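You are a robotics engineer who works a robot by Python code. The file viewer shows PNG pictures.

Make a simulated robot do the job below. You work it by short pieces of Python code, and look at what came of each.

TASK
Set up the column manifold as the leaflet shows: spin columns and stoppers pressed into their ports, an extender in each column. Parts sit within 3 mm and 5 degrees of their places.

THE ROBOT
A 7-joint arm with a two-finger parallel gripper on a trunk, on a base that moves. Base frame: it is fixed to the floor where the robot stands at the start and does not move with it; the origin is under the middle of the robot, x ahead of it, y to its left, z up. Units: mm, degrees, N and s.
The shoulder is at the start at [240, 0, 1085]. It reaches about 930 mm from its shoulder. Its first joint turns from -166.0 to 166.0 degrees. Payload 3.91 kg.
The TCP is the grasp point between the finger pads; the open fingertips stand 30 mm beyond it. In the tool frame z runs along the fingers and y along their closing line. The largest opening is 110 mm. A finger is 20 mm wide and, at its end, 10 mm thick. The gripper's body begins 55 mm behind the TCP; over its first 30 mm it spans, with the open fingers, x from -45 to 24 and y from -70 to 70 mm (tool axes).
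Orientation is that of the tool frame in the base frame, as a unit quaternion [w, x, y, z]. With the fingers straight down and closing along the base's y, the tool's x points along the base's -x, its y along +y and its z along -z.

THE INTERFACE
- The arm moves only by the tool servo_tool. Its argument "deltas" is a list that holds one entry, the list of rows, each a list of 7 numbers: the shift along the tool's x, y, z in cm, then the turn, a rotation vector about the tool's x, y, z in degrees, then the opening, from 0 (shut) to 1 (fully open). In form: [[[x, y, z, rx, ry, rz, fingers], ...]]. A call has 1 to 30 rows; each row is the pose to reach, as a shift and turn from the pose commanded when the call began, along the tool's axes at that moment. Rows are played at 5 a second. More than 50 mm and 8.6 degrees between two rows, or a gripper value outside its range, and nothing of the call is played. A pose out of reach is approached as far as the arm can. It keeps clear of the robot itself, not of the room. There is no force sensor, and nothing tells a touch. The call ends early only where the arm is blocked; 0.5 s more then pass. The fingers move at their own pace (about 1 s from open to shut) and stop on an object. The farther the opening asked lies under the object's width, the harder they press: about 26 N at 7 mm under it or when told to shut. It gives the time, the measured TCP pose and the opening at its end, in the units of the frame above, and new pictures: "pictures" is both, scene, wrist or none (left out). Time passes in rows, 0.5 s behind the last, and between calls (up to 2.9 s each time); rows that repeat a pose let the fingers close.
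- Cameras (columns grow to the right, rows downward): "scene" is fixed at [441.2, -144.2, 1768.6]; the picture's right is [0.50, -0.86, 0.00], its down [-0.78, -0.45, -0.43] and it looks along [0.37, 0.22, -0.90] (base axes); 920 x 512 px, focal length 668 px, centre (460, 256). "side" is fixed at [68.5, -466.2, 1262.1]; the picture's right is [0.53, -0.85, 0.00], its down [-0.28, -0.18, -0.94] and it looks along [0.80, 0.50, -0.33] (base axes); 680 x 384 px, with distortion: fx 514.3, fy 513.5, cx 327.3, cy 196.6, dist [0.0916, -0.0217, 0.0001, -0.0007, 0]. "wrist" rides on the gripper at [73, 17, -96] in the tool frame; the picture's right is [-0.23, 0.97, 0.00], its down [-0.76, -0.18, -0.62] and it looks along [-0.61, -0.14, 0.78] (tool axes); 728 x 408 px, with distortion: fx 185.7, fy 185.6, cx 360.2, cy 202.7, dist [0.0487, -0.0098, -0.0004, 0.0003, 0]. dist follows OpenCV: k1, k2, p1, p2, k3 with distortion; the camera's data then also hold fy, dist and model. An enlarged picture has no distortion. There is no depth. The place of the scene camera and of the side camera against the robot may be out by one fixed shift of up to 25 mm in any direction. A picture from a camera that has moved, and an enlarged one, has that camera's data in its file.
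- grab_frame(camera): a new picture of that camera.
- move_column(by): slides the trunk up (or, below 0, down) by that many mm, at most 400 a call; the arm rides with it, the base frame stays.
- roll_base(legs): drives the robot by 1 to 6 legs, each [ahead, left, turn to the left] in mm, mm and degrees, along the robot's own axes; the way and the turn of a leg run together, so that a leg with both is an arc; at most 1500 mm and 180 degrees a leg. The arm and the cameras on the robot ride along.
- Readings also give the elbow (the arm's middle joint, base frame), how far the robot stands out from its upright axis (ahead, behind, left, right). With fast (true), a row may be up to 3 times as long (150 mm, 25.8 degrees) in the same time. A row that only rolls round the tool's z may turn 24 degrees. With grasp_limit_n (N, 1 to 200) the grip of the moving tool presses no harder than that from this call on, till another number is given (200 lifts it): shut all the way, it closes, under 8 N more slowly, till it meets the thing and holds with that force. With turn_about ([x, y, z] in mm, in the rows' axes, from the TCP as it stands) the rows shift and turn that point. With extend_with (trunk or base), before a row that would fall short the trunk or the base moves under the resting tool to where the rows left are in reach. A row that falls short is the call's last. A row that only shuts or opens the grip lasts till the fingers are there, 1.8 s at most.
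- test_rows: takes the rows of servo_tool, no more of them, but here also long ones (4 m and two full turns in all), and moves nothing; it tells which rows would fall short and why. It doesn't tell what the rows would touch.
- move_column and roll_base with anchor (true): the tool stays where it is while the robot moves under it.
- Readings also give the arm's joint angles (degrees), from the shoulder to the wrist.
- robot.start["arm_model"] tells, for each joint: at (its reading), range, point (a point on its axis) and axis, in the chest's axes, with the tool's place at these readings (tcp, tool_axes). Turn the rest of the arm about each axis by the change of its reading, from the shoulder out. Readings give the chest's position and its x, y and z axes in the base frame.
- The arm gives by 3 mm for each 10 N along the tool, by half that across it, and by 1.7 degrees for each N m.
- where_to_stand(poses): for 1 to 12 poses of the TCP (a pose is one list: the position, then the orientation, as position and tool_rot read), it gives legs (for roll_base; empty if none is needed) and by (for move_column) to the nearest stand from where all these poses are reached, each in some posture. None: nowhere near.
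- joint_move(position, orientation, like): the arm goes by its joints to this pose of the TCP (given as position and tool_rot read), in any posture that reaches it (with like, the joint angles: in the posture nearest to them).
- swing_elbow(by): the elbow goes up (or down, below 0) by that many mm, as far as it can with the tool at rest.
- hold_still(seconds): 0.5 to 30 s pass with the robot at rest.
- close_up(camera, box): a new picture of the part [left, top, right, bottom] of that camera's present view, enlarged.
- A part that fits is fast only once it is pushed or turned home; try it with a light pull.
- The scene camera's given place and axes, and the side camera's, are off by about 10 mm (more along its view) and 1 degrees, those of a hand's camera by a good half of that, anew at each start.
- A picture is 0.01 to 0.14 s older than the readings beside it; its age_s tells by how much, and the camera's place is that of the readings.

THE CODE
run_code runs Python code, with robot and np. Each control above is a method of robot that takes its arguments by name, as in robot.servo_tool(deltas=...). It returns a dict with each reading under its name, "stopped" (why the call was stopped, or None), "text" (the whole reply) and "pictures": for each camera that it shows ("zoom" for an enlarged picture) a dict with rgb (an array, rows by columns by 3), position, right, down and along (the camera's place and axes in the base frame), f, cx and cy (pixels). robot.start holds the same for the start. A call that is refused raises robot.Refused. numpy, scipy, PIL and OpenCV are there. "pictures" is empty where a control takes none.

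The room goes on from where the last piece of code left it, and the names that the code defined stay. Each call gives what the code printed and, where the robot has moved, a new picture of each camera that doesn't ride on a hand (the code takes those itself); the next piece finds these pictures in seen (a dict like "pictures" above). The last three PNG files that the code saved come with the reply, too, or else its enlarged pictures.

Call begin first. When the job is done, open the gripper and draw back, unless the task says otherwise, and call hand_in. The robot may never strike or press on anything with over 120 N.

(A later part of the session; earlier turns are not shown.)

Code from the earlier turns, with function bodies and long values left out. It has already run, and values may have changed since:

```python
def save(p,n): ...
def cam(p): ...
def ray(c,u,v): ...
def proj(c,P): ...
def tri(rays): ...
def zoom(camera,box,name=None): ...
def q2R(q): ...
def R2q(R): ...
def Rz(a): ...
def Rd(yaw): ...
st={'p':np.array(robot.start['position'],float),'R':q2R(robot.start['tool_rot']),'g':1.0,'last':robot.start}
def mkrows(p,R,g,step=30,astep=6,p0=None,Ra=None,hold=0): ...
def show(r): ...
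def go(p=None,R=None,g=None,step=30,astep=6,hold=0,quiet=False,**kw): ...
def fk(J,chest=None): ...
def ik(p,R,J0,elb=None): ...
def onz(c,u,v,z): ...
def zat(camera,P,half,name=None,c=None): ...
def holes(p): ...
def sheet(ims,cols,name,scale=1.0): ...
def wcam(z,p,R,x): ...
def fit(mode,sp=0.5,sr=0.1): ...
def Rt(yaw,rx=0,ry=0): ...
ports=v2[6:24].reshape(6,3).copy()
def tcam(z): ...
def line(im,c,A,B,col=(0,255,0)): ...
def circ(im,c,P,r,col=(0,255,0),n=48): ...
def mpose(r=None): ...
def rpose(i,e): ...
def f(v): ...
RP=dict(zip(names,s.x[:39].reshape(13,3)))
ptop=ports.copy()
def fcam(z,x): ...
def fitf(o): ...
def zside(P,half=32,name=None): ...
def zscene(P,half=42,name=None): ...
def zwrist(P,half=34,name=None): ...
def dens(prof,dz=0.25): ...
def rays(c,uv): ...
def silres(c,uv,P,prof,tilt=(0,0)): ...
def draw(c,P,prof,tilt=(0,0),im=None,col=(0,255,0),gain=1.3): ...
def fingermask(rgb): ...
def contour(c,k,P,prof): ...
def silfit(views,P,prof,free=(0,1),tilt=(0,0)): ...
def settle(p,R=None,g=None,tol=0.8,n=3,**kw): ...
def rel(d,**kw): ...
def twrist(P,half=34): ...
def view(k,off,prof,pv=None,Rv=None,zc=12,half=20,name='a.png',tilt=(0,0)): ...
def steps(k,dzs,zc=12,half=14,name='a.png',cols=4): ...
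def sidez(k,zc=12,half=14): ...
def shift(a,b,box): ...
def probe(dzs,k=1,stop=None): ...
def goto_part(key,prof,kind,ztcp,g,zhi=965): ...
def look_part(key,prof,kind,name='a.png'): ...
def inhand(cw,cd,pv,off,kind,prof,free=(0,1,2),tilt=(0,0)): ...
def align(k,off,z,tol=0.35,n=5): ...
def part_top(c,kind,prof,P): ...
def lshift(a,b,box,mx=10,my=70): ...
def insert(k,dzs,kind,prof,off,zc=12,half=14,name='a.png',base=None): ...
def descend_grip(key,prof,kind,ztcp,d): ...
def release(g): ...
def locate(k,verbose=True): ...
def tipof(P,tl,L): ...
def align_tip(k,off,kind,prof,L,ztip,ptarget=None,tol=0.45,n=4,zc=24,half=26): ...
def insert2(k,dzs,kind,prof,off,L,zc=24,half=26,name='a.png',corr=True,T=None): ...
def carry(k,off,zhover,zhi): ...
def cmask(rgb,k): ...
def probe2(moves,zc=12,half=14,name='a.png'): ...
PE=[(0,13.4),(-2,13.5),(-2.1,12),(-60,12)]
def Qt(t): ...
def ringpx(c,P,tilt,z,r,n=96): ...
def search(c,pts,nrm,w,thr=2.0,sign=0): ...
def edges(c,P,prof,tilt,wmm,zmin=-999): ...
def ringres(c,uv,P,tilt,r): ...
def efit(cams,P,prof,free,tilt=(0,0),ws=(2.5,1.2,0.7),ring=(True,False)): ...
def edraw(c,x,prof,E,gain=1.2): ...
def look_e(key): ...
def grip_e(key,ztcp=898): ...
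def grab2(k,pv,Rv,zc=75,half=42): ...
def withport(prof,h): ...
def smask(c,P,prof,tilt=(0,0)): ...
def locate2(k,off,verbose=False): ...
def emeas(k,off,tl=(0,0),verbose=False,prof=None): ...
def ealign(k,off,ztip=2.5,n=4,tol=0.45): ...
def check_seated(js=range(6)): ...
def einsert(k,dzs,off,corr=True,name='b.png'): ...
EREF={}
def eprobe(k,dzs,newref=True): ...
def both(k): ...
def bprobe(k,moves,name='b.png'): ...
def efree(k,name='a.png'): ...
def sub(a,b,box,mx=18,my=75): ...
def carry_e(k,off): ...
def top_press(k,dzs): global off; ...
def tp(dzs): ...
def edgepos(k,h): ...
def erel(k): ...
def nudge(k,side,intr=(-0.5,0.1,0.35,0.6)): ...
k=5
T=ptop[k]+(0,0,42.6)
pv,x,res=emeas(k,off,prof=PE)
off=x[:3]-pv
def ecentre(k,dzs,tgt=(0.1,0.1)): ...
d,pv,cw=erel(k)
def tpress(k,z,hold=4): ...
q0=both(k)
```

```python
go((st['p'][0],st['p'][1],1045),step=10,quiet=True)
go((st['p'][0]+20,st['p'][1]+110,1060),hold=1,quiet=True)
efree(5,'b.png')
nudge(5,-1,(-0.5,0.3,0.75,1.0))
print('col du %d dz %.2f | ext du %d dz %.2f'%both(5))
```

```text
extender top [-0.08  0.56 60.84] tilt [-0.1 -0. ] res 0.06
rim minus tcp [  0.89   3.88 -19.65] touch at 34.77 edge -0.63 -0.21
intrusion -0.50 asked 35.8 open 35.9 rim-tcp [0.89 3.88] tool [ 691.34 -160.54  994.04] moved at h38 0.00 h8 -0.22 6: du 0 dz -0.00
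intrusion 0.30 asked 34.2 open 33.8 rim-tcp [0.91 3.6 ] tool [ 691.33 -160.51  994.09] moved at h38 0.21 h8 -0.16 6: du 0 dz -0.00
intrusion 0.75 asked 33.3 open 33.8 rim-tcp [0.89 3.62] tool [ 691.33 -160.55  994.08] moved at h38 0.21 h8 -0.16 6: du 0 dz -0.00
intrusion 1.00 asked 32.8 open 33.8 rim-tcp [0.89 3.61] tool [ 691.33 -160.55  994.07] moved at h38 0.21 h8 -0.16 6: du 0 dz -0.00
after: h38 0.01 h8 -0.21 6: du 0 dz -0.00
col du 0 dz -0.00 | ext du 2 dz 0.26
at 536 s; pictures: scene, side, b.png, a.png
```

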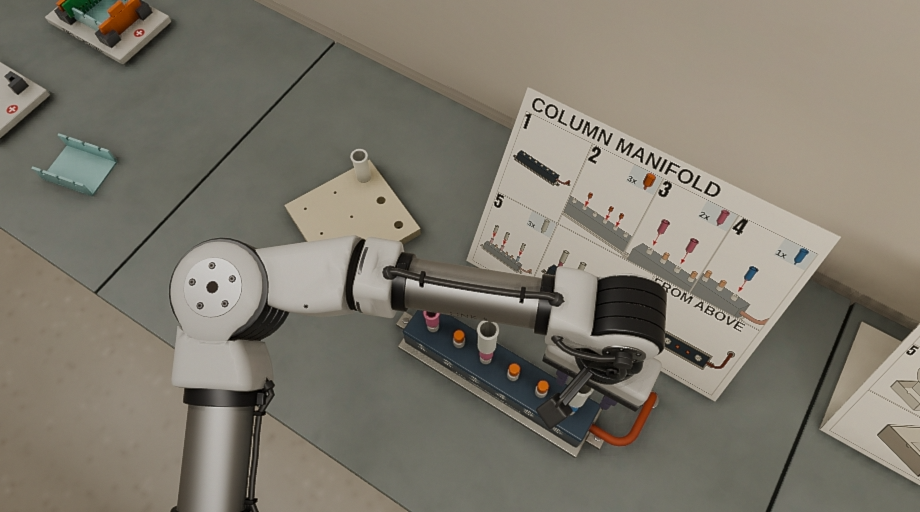

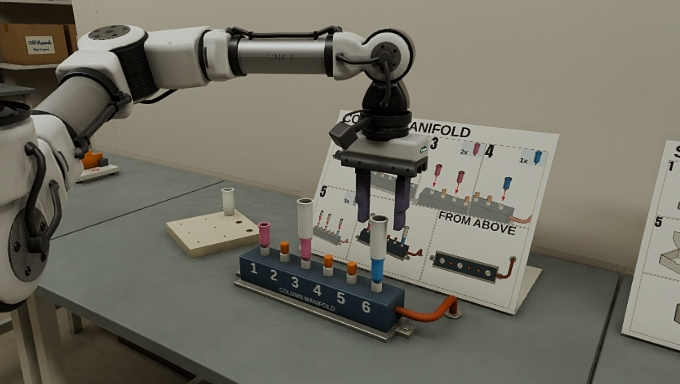

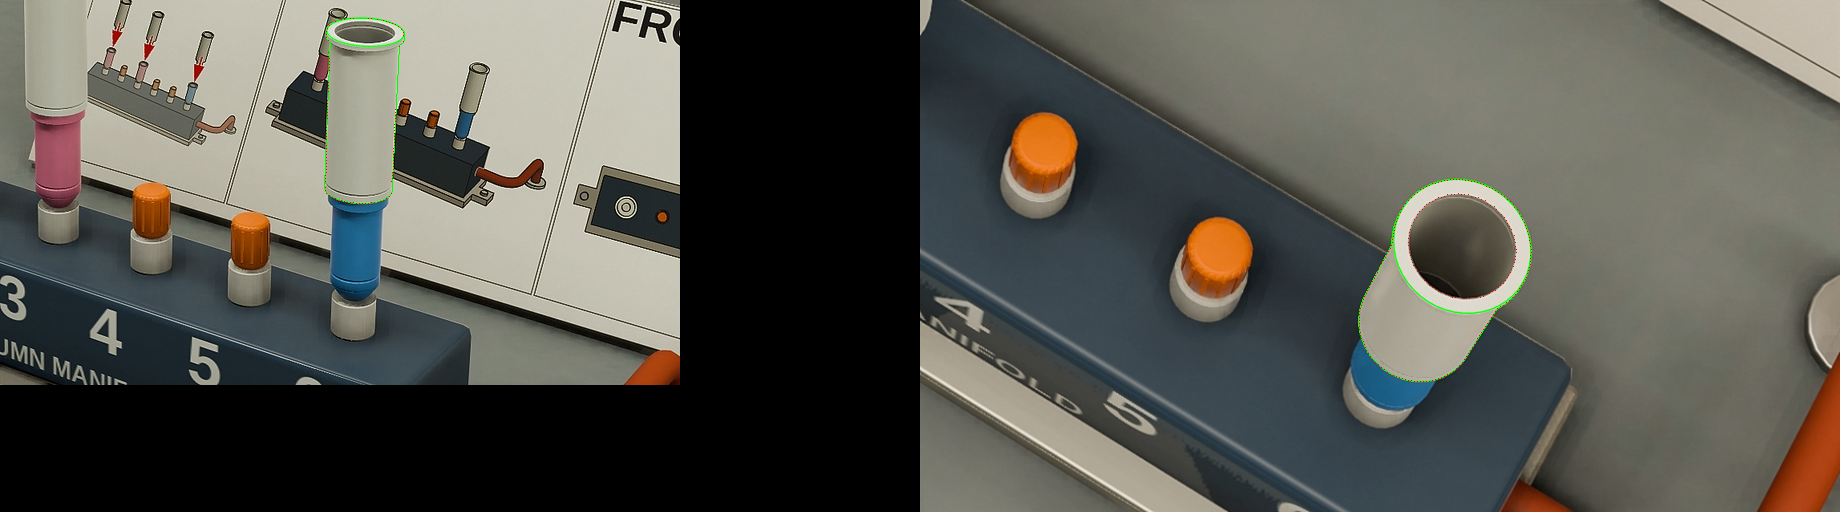

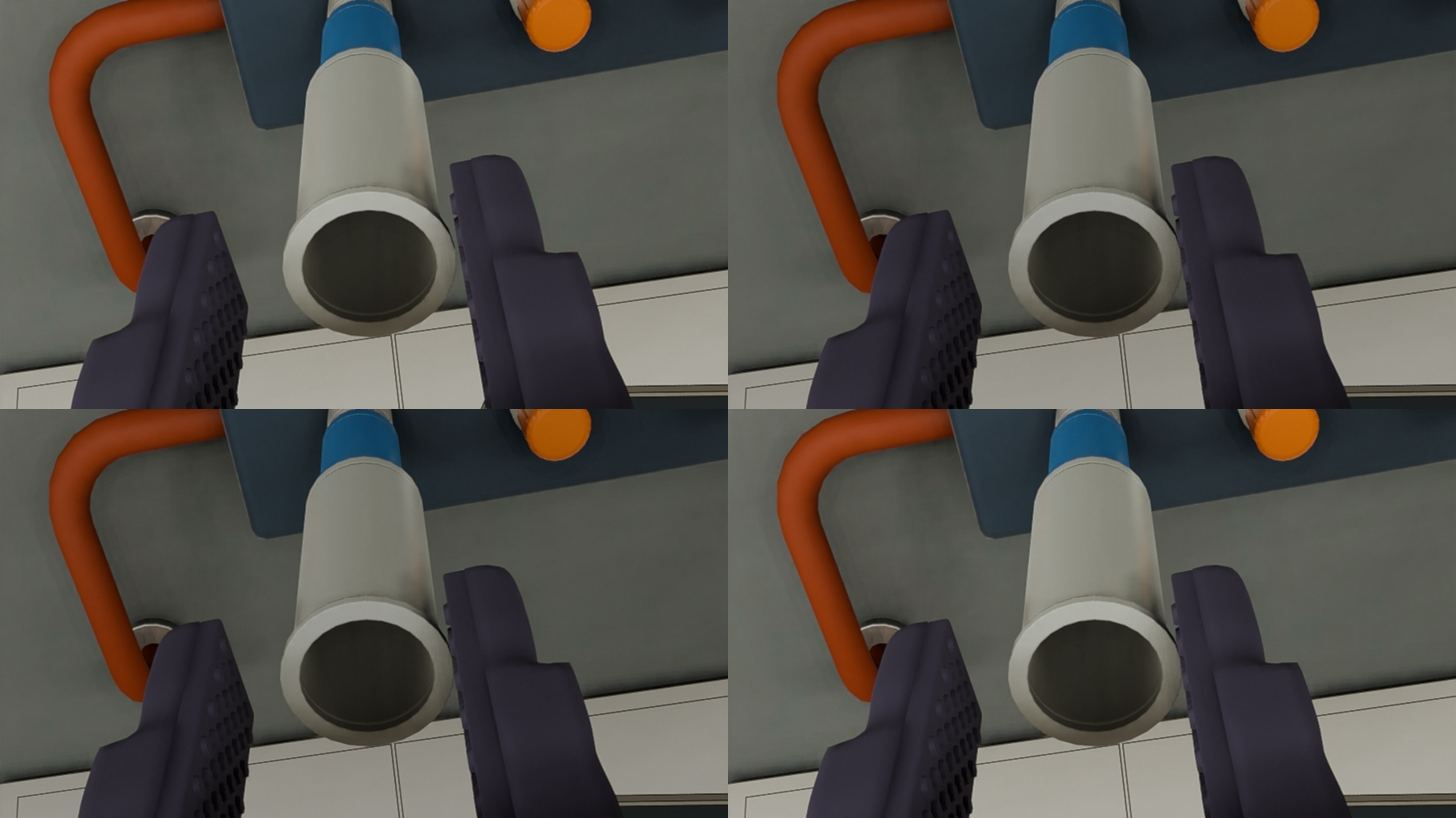

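```python
for o_ in (32.0,30.5):
    r=go(g=o_/110,hold=3,quiet=True);d,pv,cw=erel(5);print(o_,r['opening'],d.round(2),pv.round(2),'h38 %.2f h8 %.2f'%(edgepos(5,38),edgepos(5,8)),'col du %d dz %.2f | ext du %d dz %.2f'%both(5))
    bad=abs(pv[1]+160.54)>0.25
    go(g=0.42,hold=3,quiet=True);print('   open: h38 %.2f h8 %.2f'%(edgepos(5,38),edgepos(5,8)),'col du %d dz %.2f | ext du %d dz %.2f'%both(5))
    if bad: break
save(zside(ptop[5]+(0,0,47.6),14),'a.png')
```

```text
32.0 32.0 [  0.93   2.59 -19.67] [ 691.34 -160.54  994.07] h38 0.20 h8 0.07 col du 0 dz -0.00 | ext du 7 dz 0.28
   open: h38 -0.48 h8 -0.08 col du 0 dz -0.00 | ext du 2 dz 0.22
30.5 31.0 [  0.89   2.05 -19.69] [ 691.32 -160.55  994.09] h38 0.48 h8 0.20 col du 0 dz -0.00 | ext du 8 dz 0.26
   open: h38 -0.41 h8 -0.02 col du 0 dz -0.00 | ext du 3 dz 0.16
at 542 s; pictures: scene, side, a.png
```

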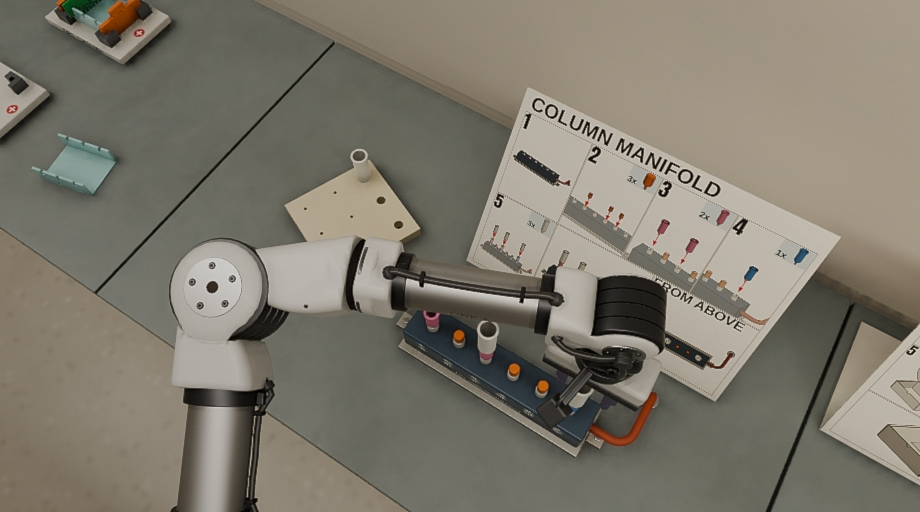

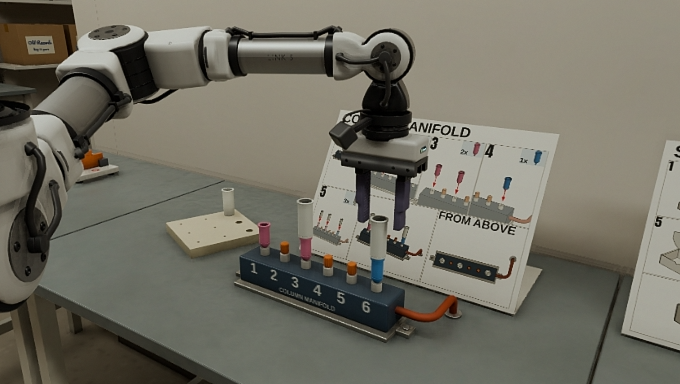

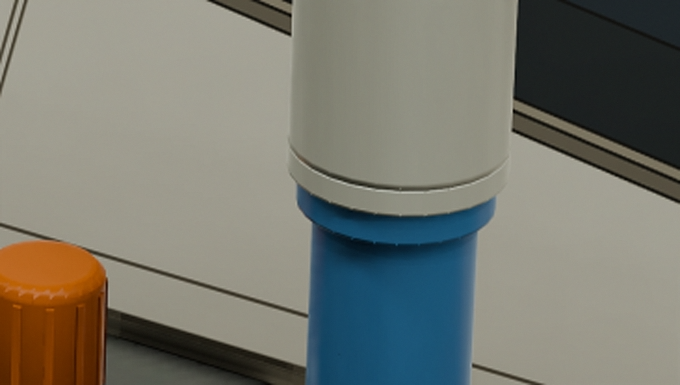

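```python
k=5;T=ptop[k]+(0,0,42.6)
go((st['p'][0],st['p'][1],1020),step=8,hold=1,quiet=True)
go((T[0],T[1],1012),g=0.13,step=8,hold=4,quiet=True)
q0=both(k);print(q0)
for z in (993,989.5):
    q=tpress(k,z,hold=8)
    if q is True or q[3]-q0[3]>0.25 or abs(q[1])>0.2: break
save(zside(ptop[5]+(0,0,47.6),14),'a.png')
```

```text
(np.int64(0), np.float64(-0.0013119265038460516), np.int64(3), np.float64(0.16093386685356625))
pressed: cmd 993.0 read [691.8, -157.1, 1002.5] col du 0 dz -0.01 | ext du 3 dz 0.15 
   lifted: col du 0 dz -0.00 | ext du 4 dz 0.15
pressed: cmd 989.5 read [691.2, -156.0, 1001.9] col du 1 dz -0.10 | ext du 3 dz -0.11 
   lifted: col du 0 dz -0.00 | ext du 3 dz 0.10
at 558 s; pictures: scene, side, a.png
```

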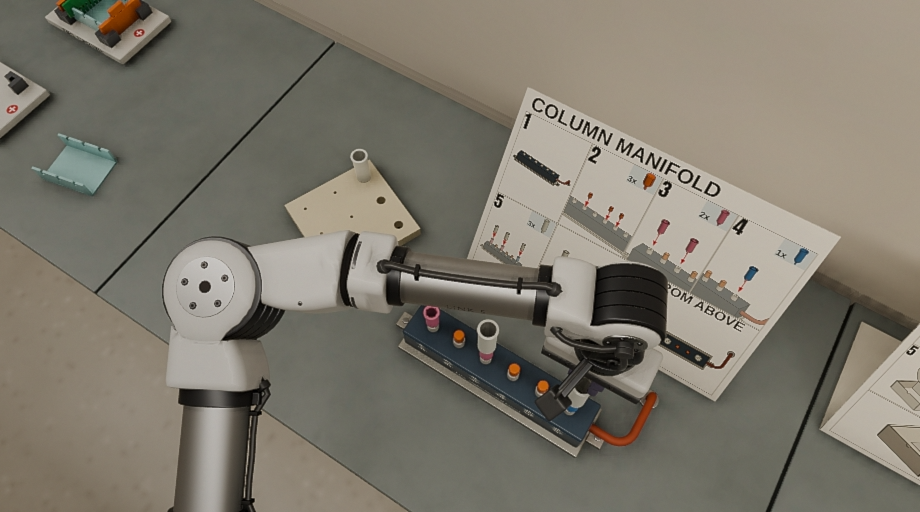

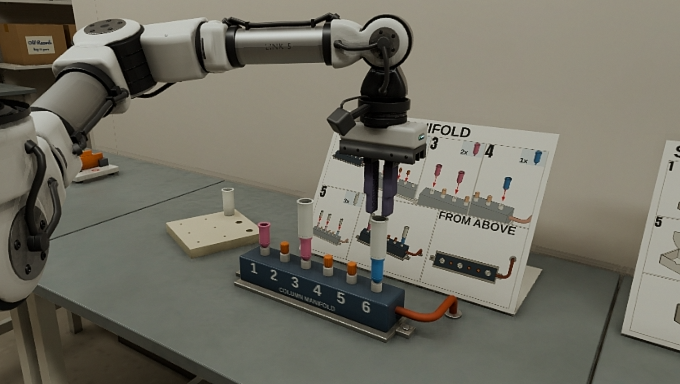

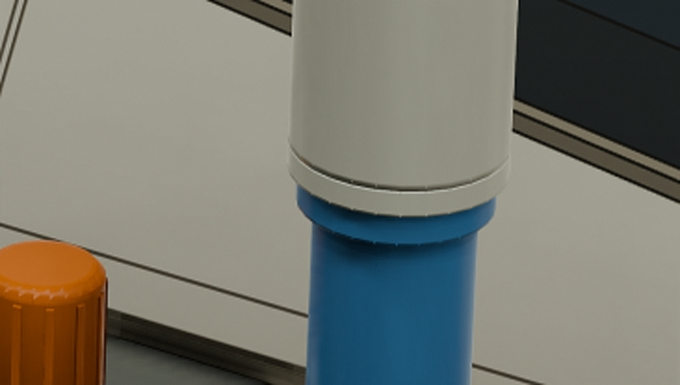

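```python
go((st['p'][0],st['p'][1],1050),step=10,quiet=True)
P=RP['e1'];go((740,140,1050),g=0.42,quiet=True)
t=robot.test_rows(deltas=[mkrows((P[0],P[1],1000),Rd(0),0.42)]);print(t['text'])
go((P[0],P[1],1000),quiet=True);print(check_seated())
settle((P[0],P[1],928),step=20,n=1)
d=grip_e('e1')
assert abs(d[1])<0.9 and abs(d[0])<2.5
k=0;off=np.array([d[0],0,-17.0])
go(g=0.0,hold=4)
rel((0,0,20),step=4,quiet=True)
go((st['p'][0],st['p'][1],1000),step=20,quiet=True)
go((740,170,1040),step=25,quiet=True)
go((ports[k][0]-off[0],ports[k][1],1040),step=20,quiet=True)
go((ports[k][0]-off[0],ports[k][1],1018),step=8,hold=3)
off,tl=ealign(k,off,ztip=3.0,n=3)
```

```text
every row is in reach
1: du 0 dz -0.00 | 2: du 0 dz 0.00 | 3: du 0 dz -0.00 | 4: du 0 dz -0.03 | 5: du 0 dz 0.02 | 6: du 0 dz -0.00
t 567.1 pos [879.9, 308.0, 927.5] cmd [881.5 308.7 928.6] rot err [-0.23  0.23 -0.23] open 45.8 stop None elbow [536.1, 207.0, 1099.5] J [-40.6, 94.2, 86.7, 29.6, -89.4, -95.4, 11.1] chest [140.0, 0.0, 1072.4]
part minus tcp [  0.64  -0.36 -46.5 ] fit 0.08
t 568.6 pos [882.6, 308.2, 898.3] cmd [881.8 308.5 898. ] rot err [-0.23  0.23 -0.23] open 45.8 stop None elbow [533.6, 209.5, 1085.0] J [-40.9, 91.7, 86.6, 30.4, -88.1, -93.3, 10.7] chest [140.0, 0.0, 1072.4]
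part minus tcp [ -0.22  -0.5  -17.3 ] fit 0.08
t 570.2 pos [882.7, 308.1, 898.4] cmd [881.8 308.5 898. ] rot err [-0.23  0.23 -0.23] open 25.6 stop None elbow [533.6, 209.5, 1085.0] J [-40.9, 91.7, 86.6, 30.4, -88.0, -93.3, 10.7] chest [140.0, 0.0, 1072.4]
t 578.2 pos [700.4, 62.3, 1018.8] cmd [ 700.4   63.6 1018. ] rot err [-0.11  0.23 -0.23] open 25.6 stop None elbow [426.5, 296.7, 1167.0] J [-63.1, 104.4, 77.7, 106.0, -107.6, -97.4, -45.5] chest [140.7, 0.4, 1068.4]
landmarks {1: 49, 2: 48, 3: 48} corr [-1.53  0.41  0.46 -0.1   0.04 -0.08] res 0.06
in hand [ -0.79   0.   -16.29] tilt [-0.3  0.1] res 0.07 tip err [  2.23   1.31 -10.28] cmd [ 700.4   63.6 1018. ] vis [ 698.9   62.7 1019.3]
in hand [ -0.75  -0.   -16.35] tilt [-0.2  0.1] res 0.06 tip err [ 0.5  -1.    0.21] cmd [ 702.4   64.8 1008.8] vis [ 700.6   64.9 1008.8]
in hand [ -0.48  -0.08 -16.72] tilt [-0.2  0.2] res 0.05 tip err [0.77 0.35 0.36] cmd [ 702.8   64.2 1008.9] vis [ 700.2   63.6 1009.1]
in hand [ -0.59  -0.04 -16.57] tilt [-0.2  0.2] res 0.06 tip err [-0.06 -0.11 -0.76] cmd [ 703.3   64.4 1009.1] vis [ 701.1   64.1 1010. ]
at 581 s; pictures: scene, side, c.png, a.png, b.png
```

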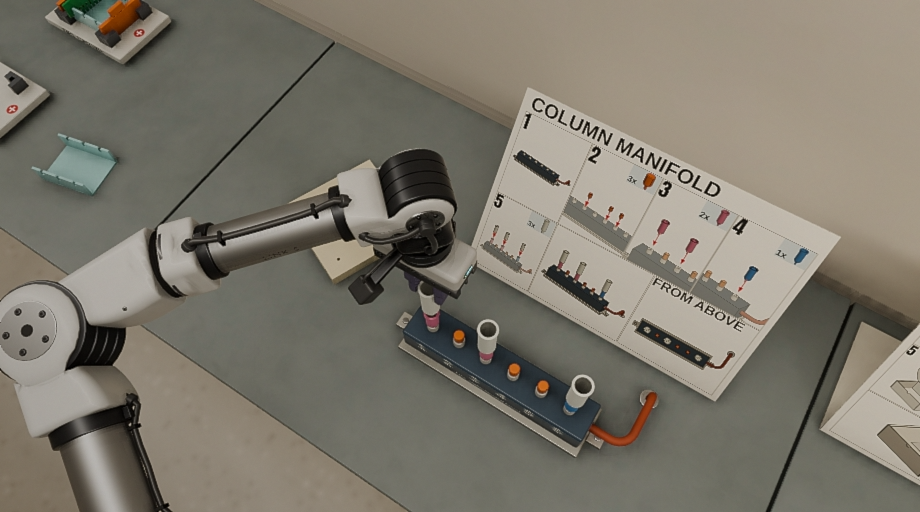

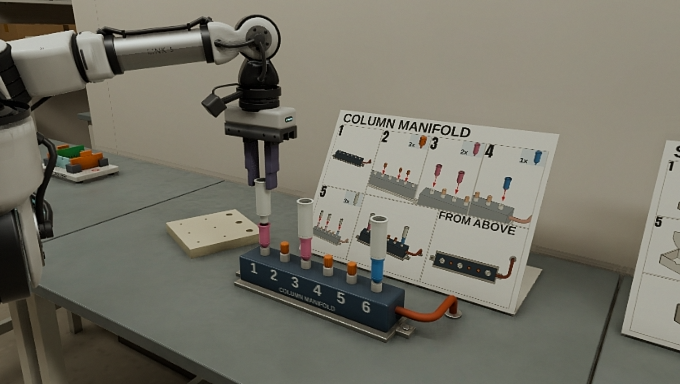

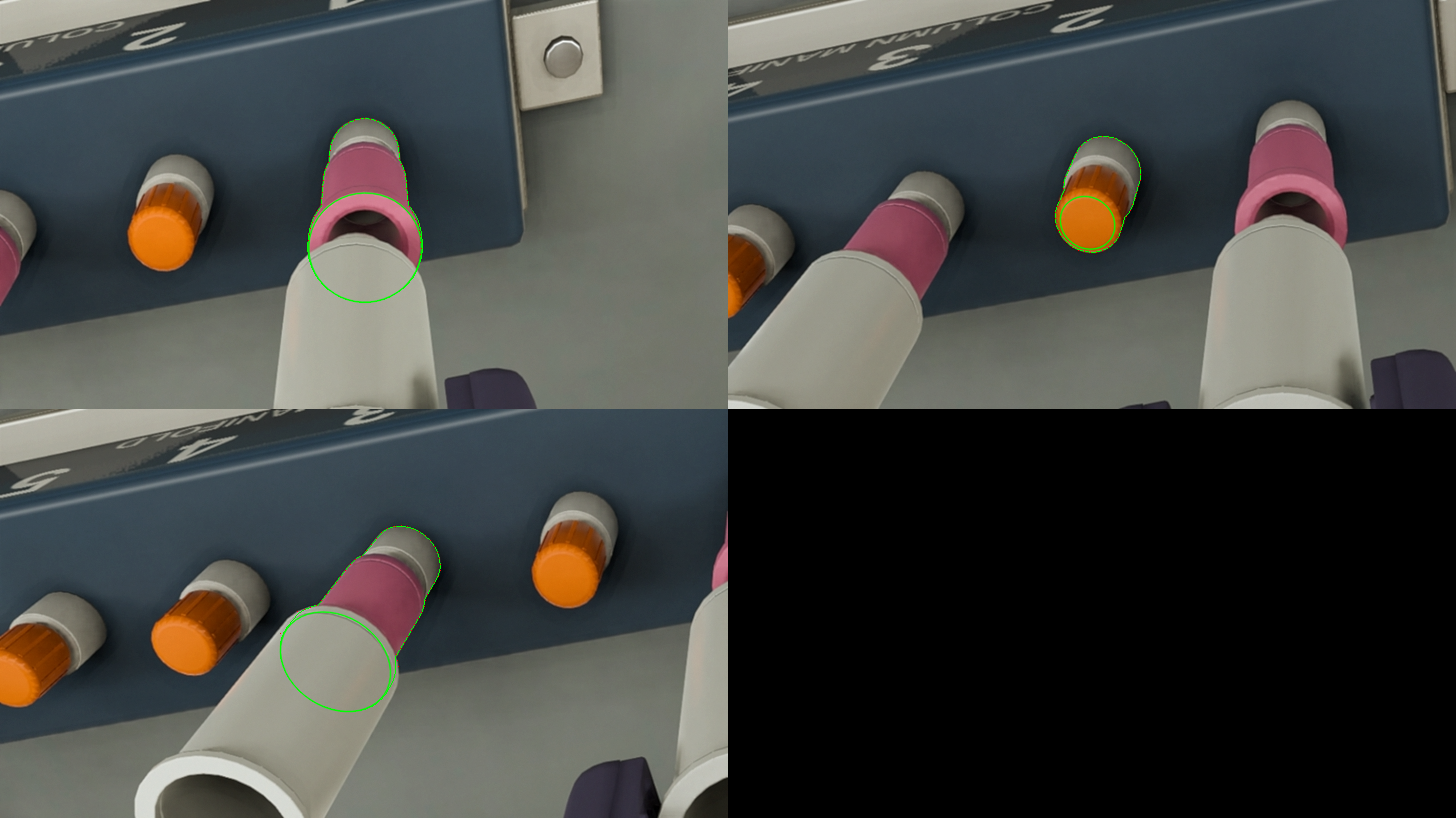

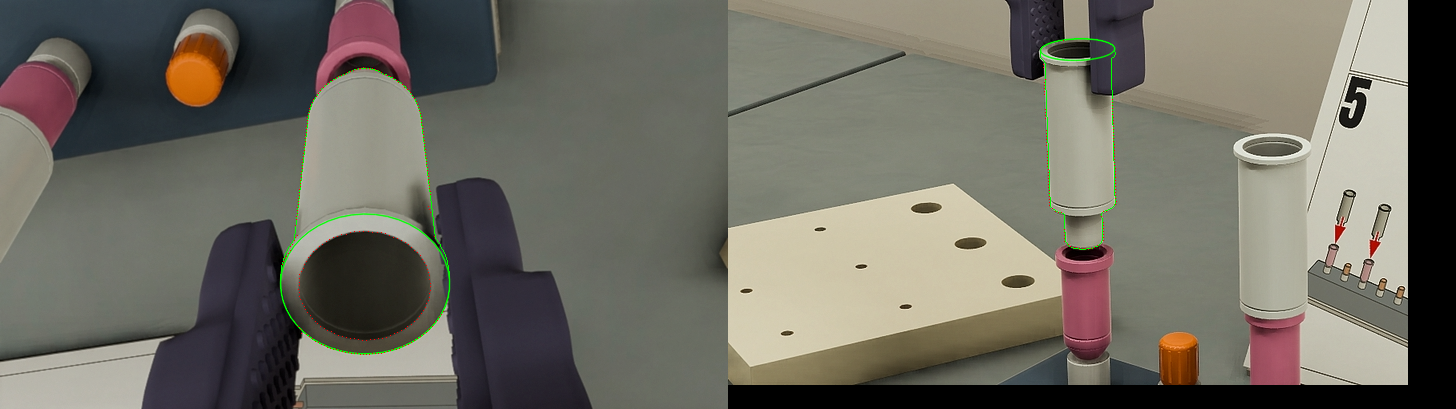

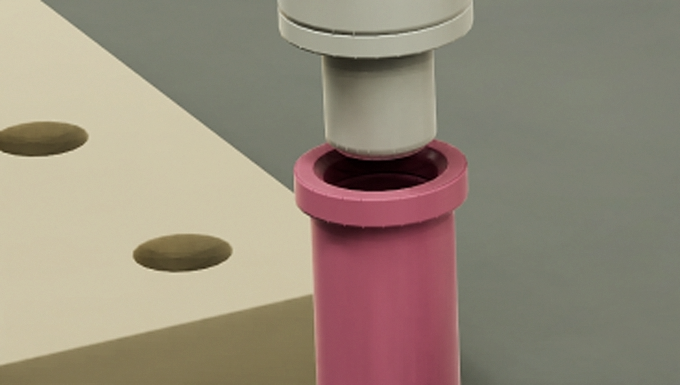

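```python
rel((-0.2,-0.1,0),quiet=True)
o=einsert(k,[-2,-2,-2,-3,-3,-3,-2.5,-1.5,-1.5],off)
```

```text
cmd [ 703.1   64.3 1007.1] vis [ 701.1   64.  1007.4] lag 0.26 | top [ 0.22  0.36 77.23] tilt [-0.2  0.1] res 0.06 1: du 0 dz -0.00 25.6 
cmd [ 703.    64.2 1005.1] vis [ 701.1   64.  1006.4] lag 1.28 | top [ 0.58  0.27 75.76] tilt [-0.1  0.4] res 0.06 1: du 0 dz -0.00 25.6 
cmd [ 702.8   64.1 1003.1] vis [ 701.1   64.1 1004.3] lag 1.15 | top [ 0.5   0.34 73.71] tilt [-0.1  0.3] res 0.05 1: du 0 dz -0.00 25.6 
cmd [ 702.6   64.  1000.1] vis [ 701.2   64.2 1000.4] lag 0.30 | top [ 0.63  0.47 69.87] tilt [-0.2  0.3] res 0.05 1: du 0 dz 0.00 25.6 
cmd [702.4  63.8 997.1] vis [700.6  63.8 998.2] lag 1.09 | top [ 0.1  0.  67.5] tilt [-0.1  0.3] res 0.06 1: du 0 dz -0.00 25.6 
cmd [702.4  63.8 994.1] vis [700.6  63.8 994.9] lag 0.81 | top [ 0.25  0.05 64.07] tilt [-0.1  0.4] res 0.06 1: du 0 dz -0.00 25.6 
cmd [702.3  63.8 991.6] vis [700.5  63.8 991.3] lag -0.34 | top [ 0.11 -0.   60.44] tilt [-0.1  0.4] res 0.06 1: du 0 dz 0.00 25.6 
cmd [702.3  63.8 990.1] vis [700.7  63.9 991.1] lag 1.01 | top [ 0.16  0.1  60.48] tilt [-0.2  0.3] res 0.06 1: du 0 dz -0.00 25.6 
cmd [702.3  63.7 988.6] vis [700.5  63.9 991.3] lag 2.65 | top [ 0.11  0.13 60.41] tilt [-0.1  0.3] res 0.08 1: du 0 dz -0.00 25.6
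at 590 s; pictures: scene, side, a.png, b.png
```

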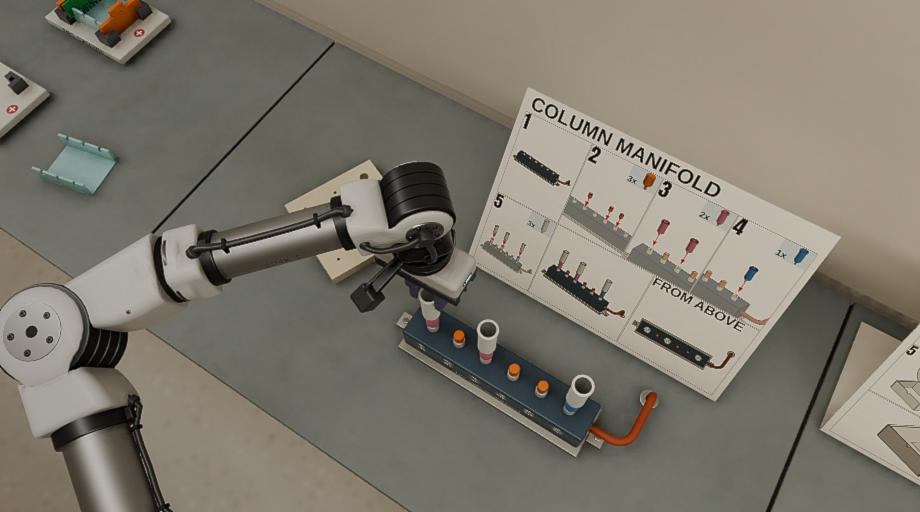

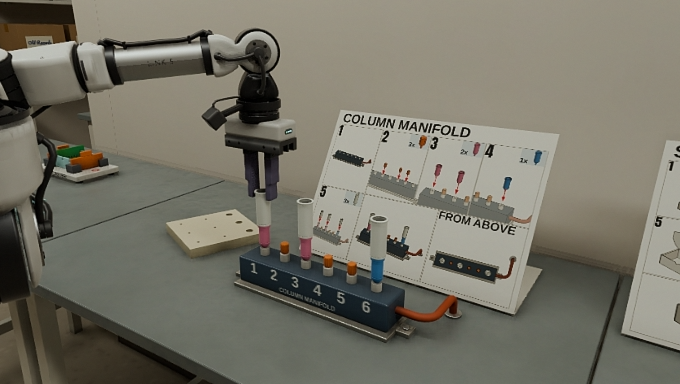

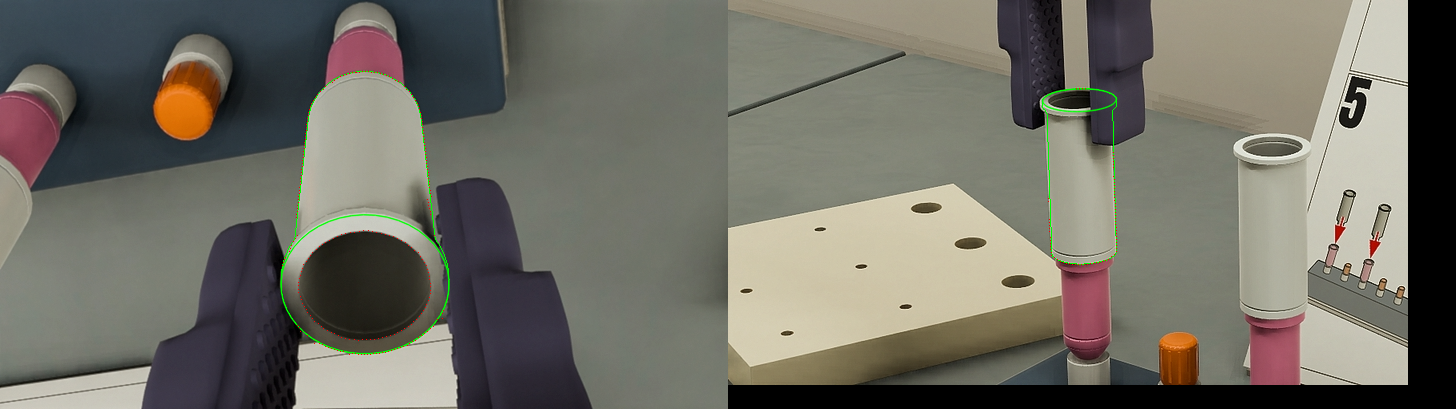

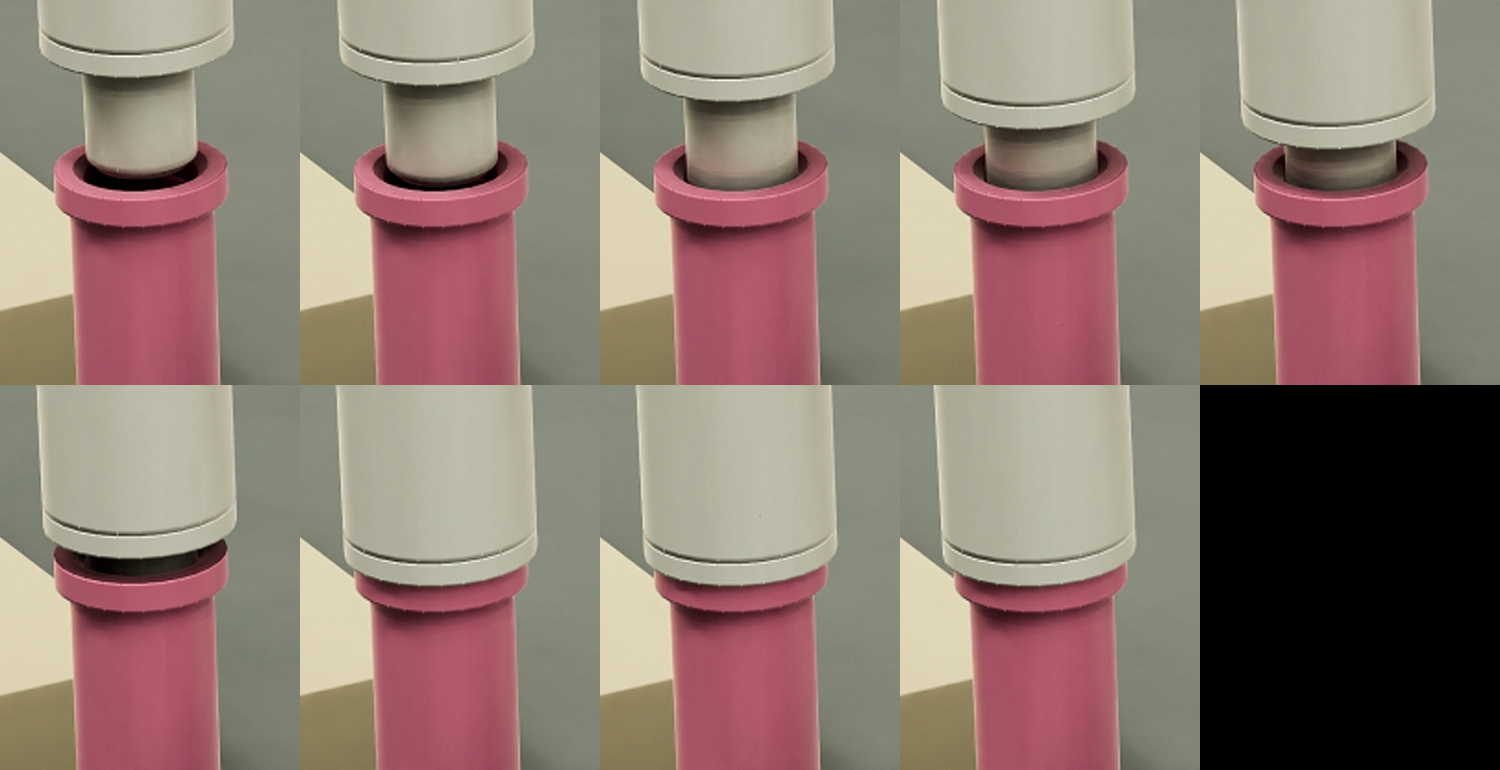

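```python
T=ptop[k]+(0,0,42.6);EREF[k]=zside(T+(0,0,5),14)
o=bprobe(k,[-2,-2,3.8])
go(g=0.42,hold=4,quiet=True);print('released: col du %d dz %.2f | ext du %d dz %.2f'%both(k))
go((st['p'][0],st['p'][1],1050),step=8,quiet=True)
go((680,200,1080),hold=2)
for j in (0,2,5): efree(j)
print(check_seated())
c=zside(ptop[2]+(0,-22,40),62,'a.png');c=zscene(ptop[2]+(0,-22,40),75,'b.png')
sheet([zside(ptop[j]+(0,0,26),22)['rgb'][:,240:480] for j in range(6)],6,'c.png')
```

```text
cmd [702.3  63.7 986.6] vis [700.4  63.9 991.1] lag 4.47 | column du 0 dz -0.01 | extender du 0 dz -0.06 
cmd [702.3  63.7 984.6] vis [700.6  63.6 991.1] lag 6.45 | column du 0 dz -0.02 | extender du 1 dz -0.15 
cmd [702.3  63.7 988.4] vis [700.7  63.7 991. ] lag 2.61 | column du 0 dz -0.00 | extender du 2 dz -0.05 
released: col du 0 dz -0.00 | ext du 2 dz -0.07
t 598.4 pos [678.1, 202.4, 1083.3] cmd [ 680.  200. 1080.] rot err [-0.23  0.11 -0.23] open 46.1 stop None elbow [357.9, 323.9, 1180.5] J [-76.0, 105.6, 71.1, 96.9, -108.7, -106.0, -26.1] chest [140.4, 0.6, 1069.0]
extender top [ 0.09  0.07 60.39] tilt [-0.1 -0. ] res 0.07
extender top [-0.11  0.52 60.73] tilt [-0.1  0. ] res 0.07
extender top [-0.24  0.18 60.75] tilt [-0.1  0. ] res 0.07
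1: du 0 dz -0.00 | 2: du 0 dz -0.04 | 3: du 0 dz -0.00 | 4: du 0 dz -0.01 | 5: du 0 dz -0.02 | 6: du 0 dz -0.00
at 598 s; pictures: scene, side, a.png, b.png, c.png
```

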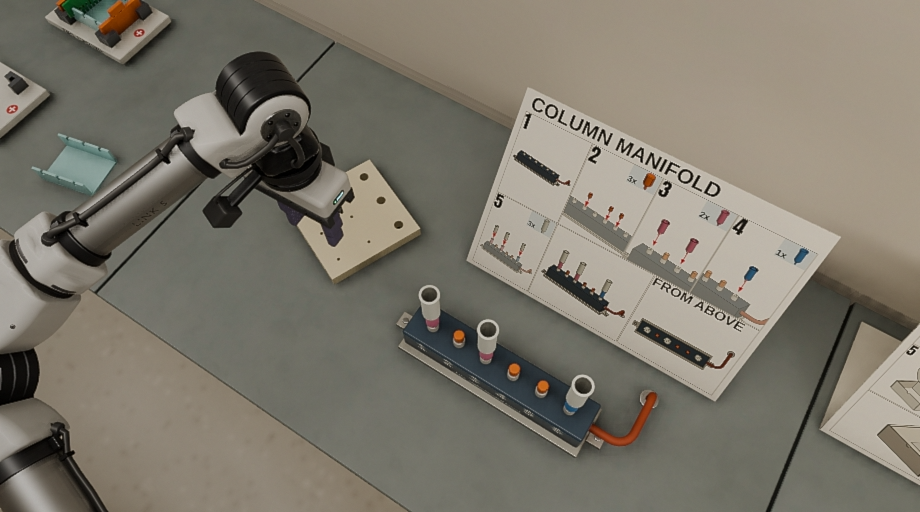

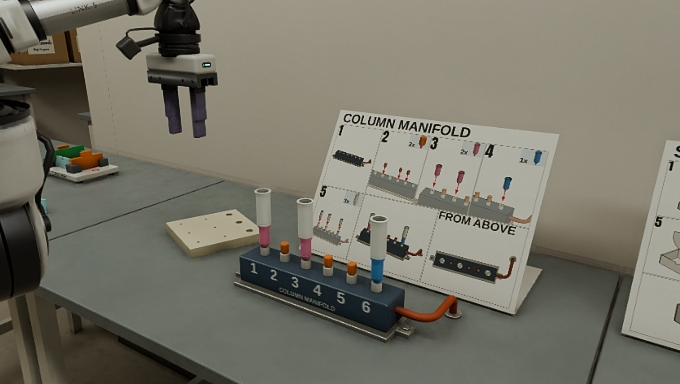

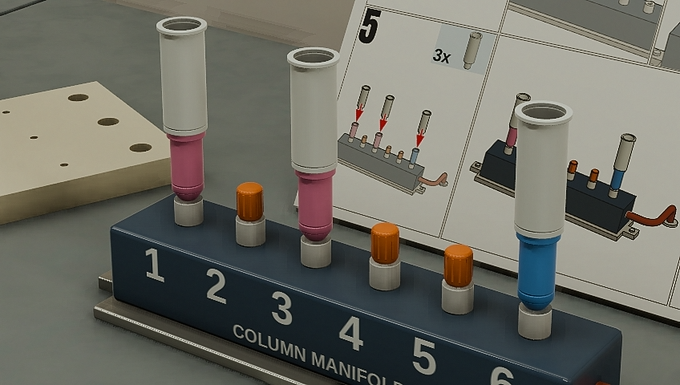

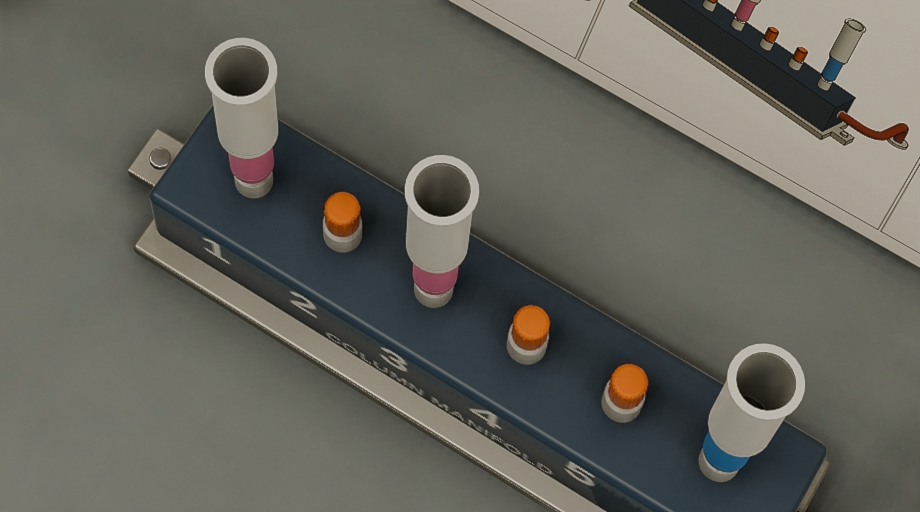

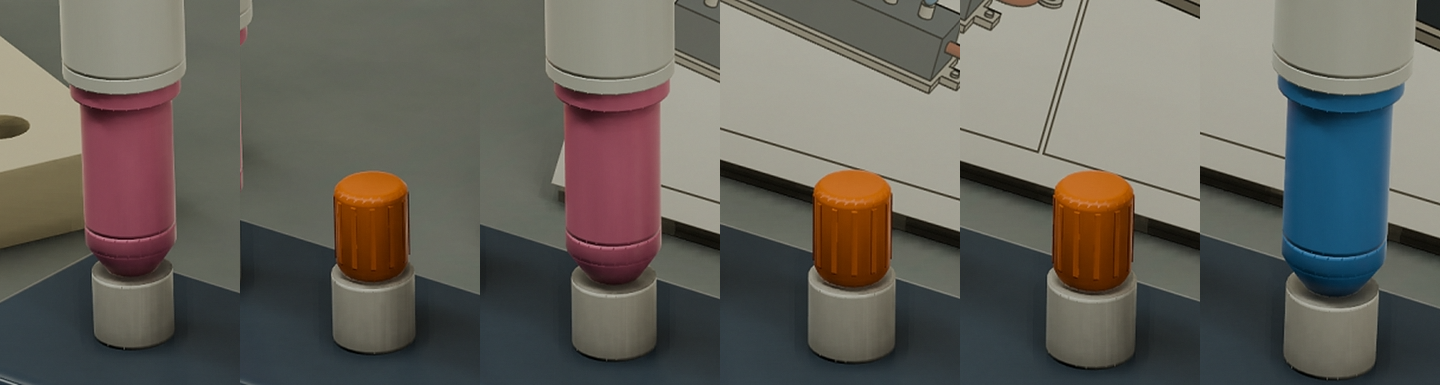

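```python
for j in (0,5):
    print('port',j+1);go((st['p'][0],st['p'][1],1060),quiet=True)
    nudge(j,1 if j==0 else -1,(0.3,1.2))
    go((st['p'][0],st['p'][1],1060),step=8,quiet=True)
print(check_seated())
```

```text
port 1
rim minus tcp [  1.42  -3.02 -18.52] touch at 33.05 edge -0.33 -0.21
intrusion 0.30 asked 32.4 open 32.9 rim-tcp [ 1.48 -3.  ] tool [698.6   66.49 993.01] moved at h38 -0.00 h8 -0.21 1: du 0 dz -0.00
intrusion 1.20 asked 30.6 open 31.0 rim-tcp [ 1.7  -2.41] tool [698.63  66.48 993.04] moved at h38 -0.35 h8 -0.29 1: du 0 dz 0.00
after: h38 0.01 h8 -0.20 1: du 0 dz 0.00
port 6
rim minus tcp [ -1.03   2.54 -18.71] touch at 32.09 edge -0.37 0.02
intrusion 0.30 asked 31.5 open 31.2 rim-tcp [-0.99  2.3 ] tool [ 693.1  -159.55  993.2 ] moved at h38 0.20 h8 0.08 6: du 0 dz -0.00
intrusion 1.20 asked 29.7 open 30.0 rim-tcp [-1.05  1.88] tool [ 693.14 -159.56  993.21] moved at h38 0.45 h8 0.13 6: du 0 dz -0.00
after: h38 -0.01 h8 0.01 6: du 0 dz -0.00
1: du 0 dz 0.00 | 2: du 0 dz -0.00 | 3: du 0 dz -0.00 | 4: du 0 dz -0.05 | 5: du 0 dz -0.01 | 6: du 0 dz -0.00
at 619 s; pictures: scene, side, a.png
```

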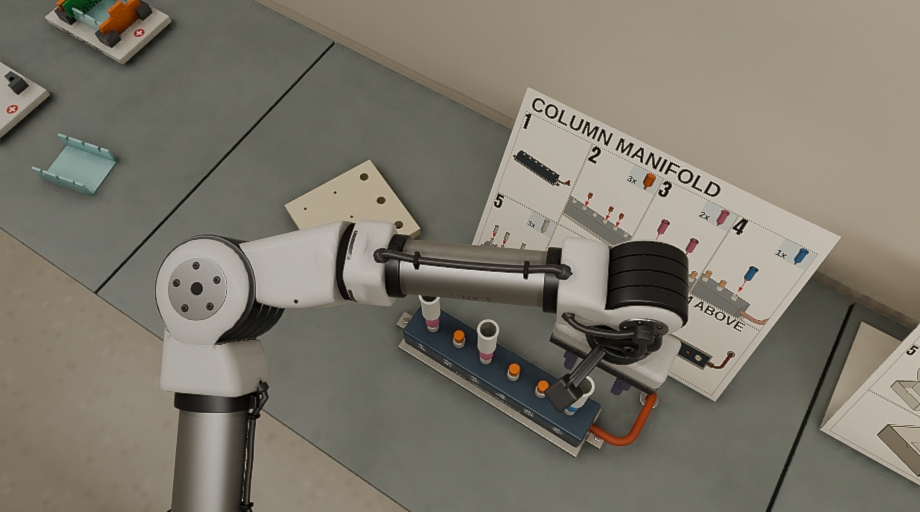

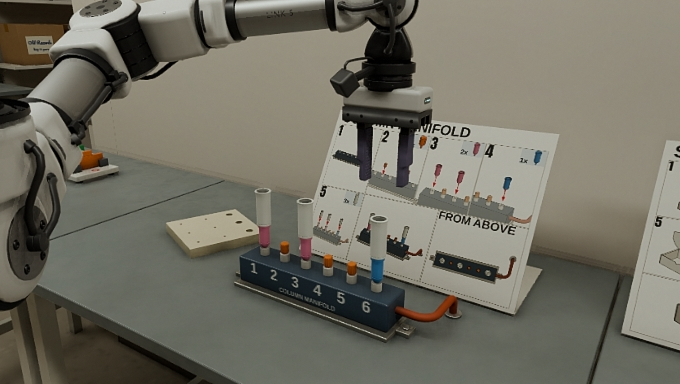

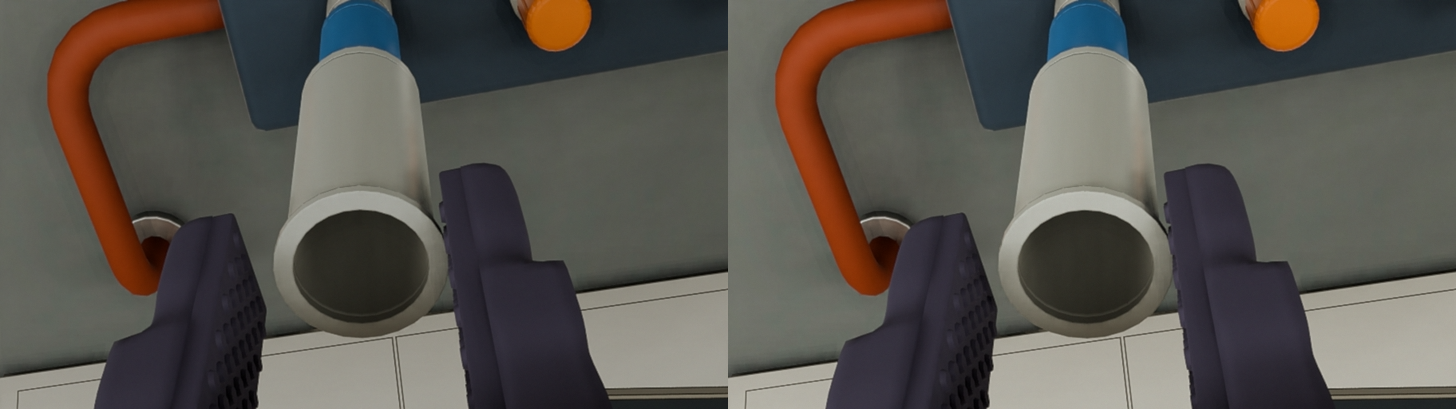

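```python
go((660,-100,1100),quiet=True)
go((580,120,1120),g=1.0,hold=3)
robot.hold_still(seconds=3)
for j in (0,2,5): efree(j)
print(check_seated())
c=zside(ptop[2]+(0,-22,35),72,'a.png')
```

```text
t 622.3 pos [581.8, 120.1, 1120.4] cmd [ 580.  120. 1120.] rot err [ 0.11  0.   -0.11] open 109.7 stop None elbow [316.9, 326.9, 1201.3] J [-82.6, 108.4, 59.6, 115.9, -121.0, -107.2, -43.1] chest [139.8, -0.3, 1070.9]
extender top [ 0.07  0.05 60.47] tilt [-0.1 -0. ] res 0.07
extender top [-0.11  0.52 60.73] tilt [-0.1  0. ] res 0.07
extender top [-0.21  0.19 60.7 ] tilt [-0.1  0. ] res 0.06
1: du 0 dz 0.00 | 2: du 0 dz 0.02 | 3: du 0 dz -0.00 | 4: du 0 dz -0.03 | 5: du 0 dz 0.01 | 6: du 0 dz -0.00
at 625 s; pictures: scene, side, a.png
```

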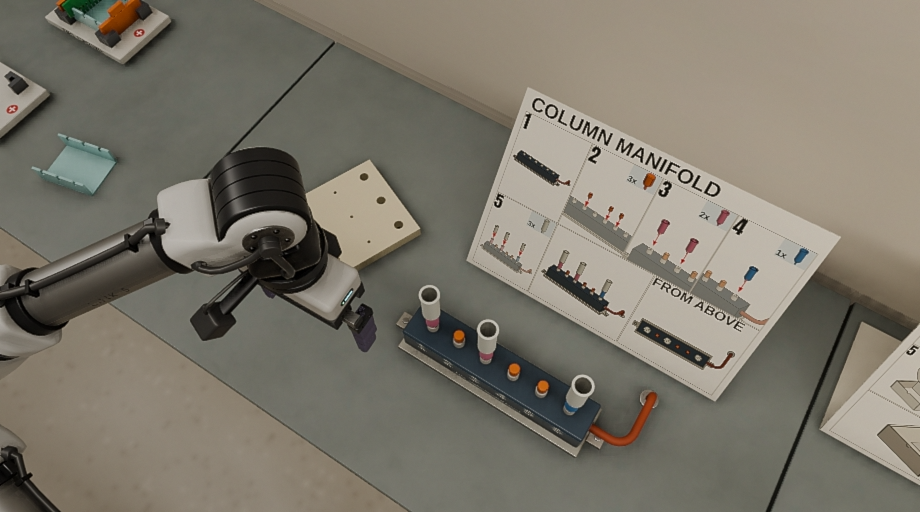

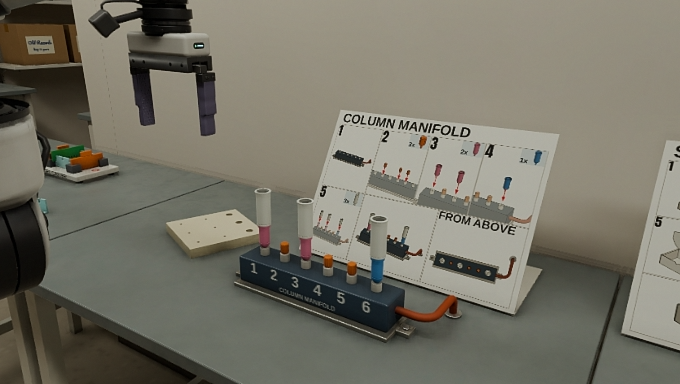

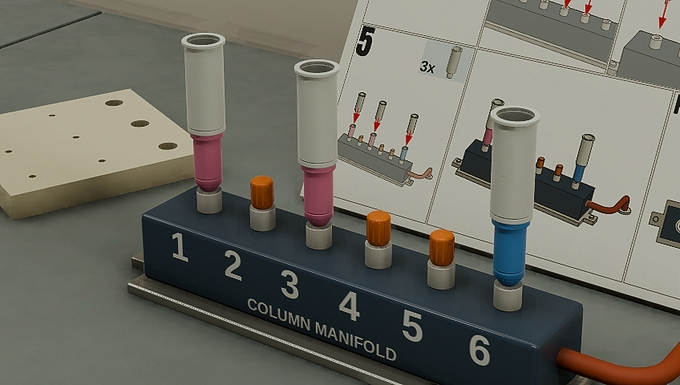

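Request:
hand_in()

```text
Handed in.
```

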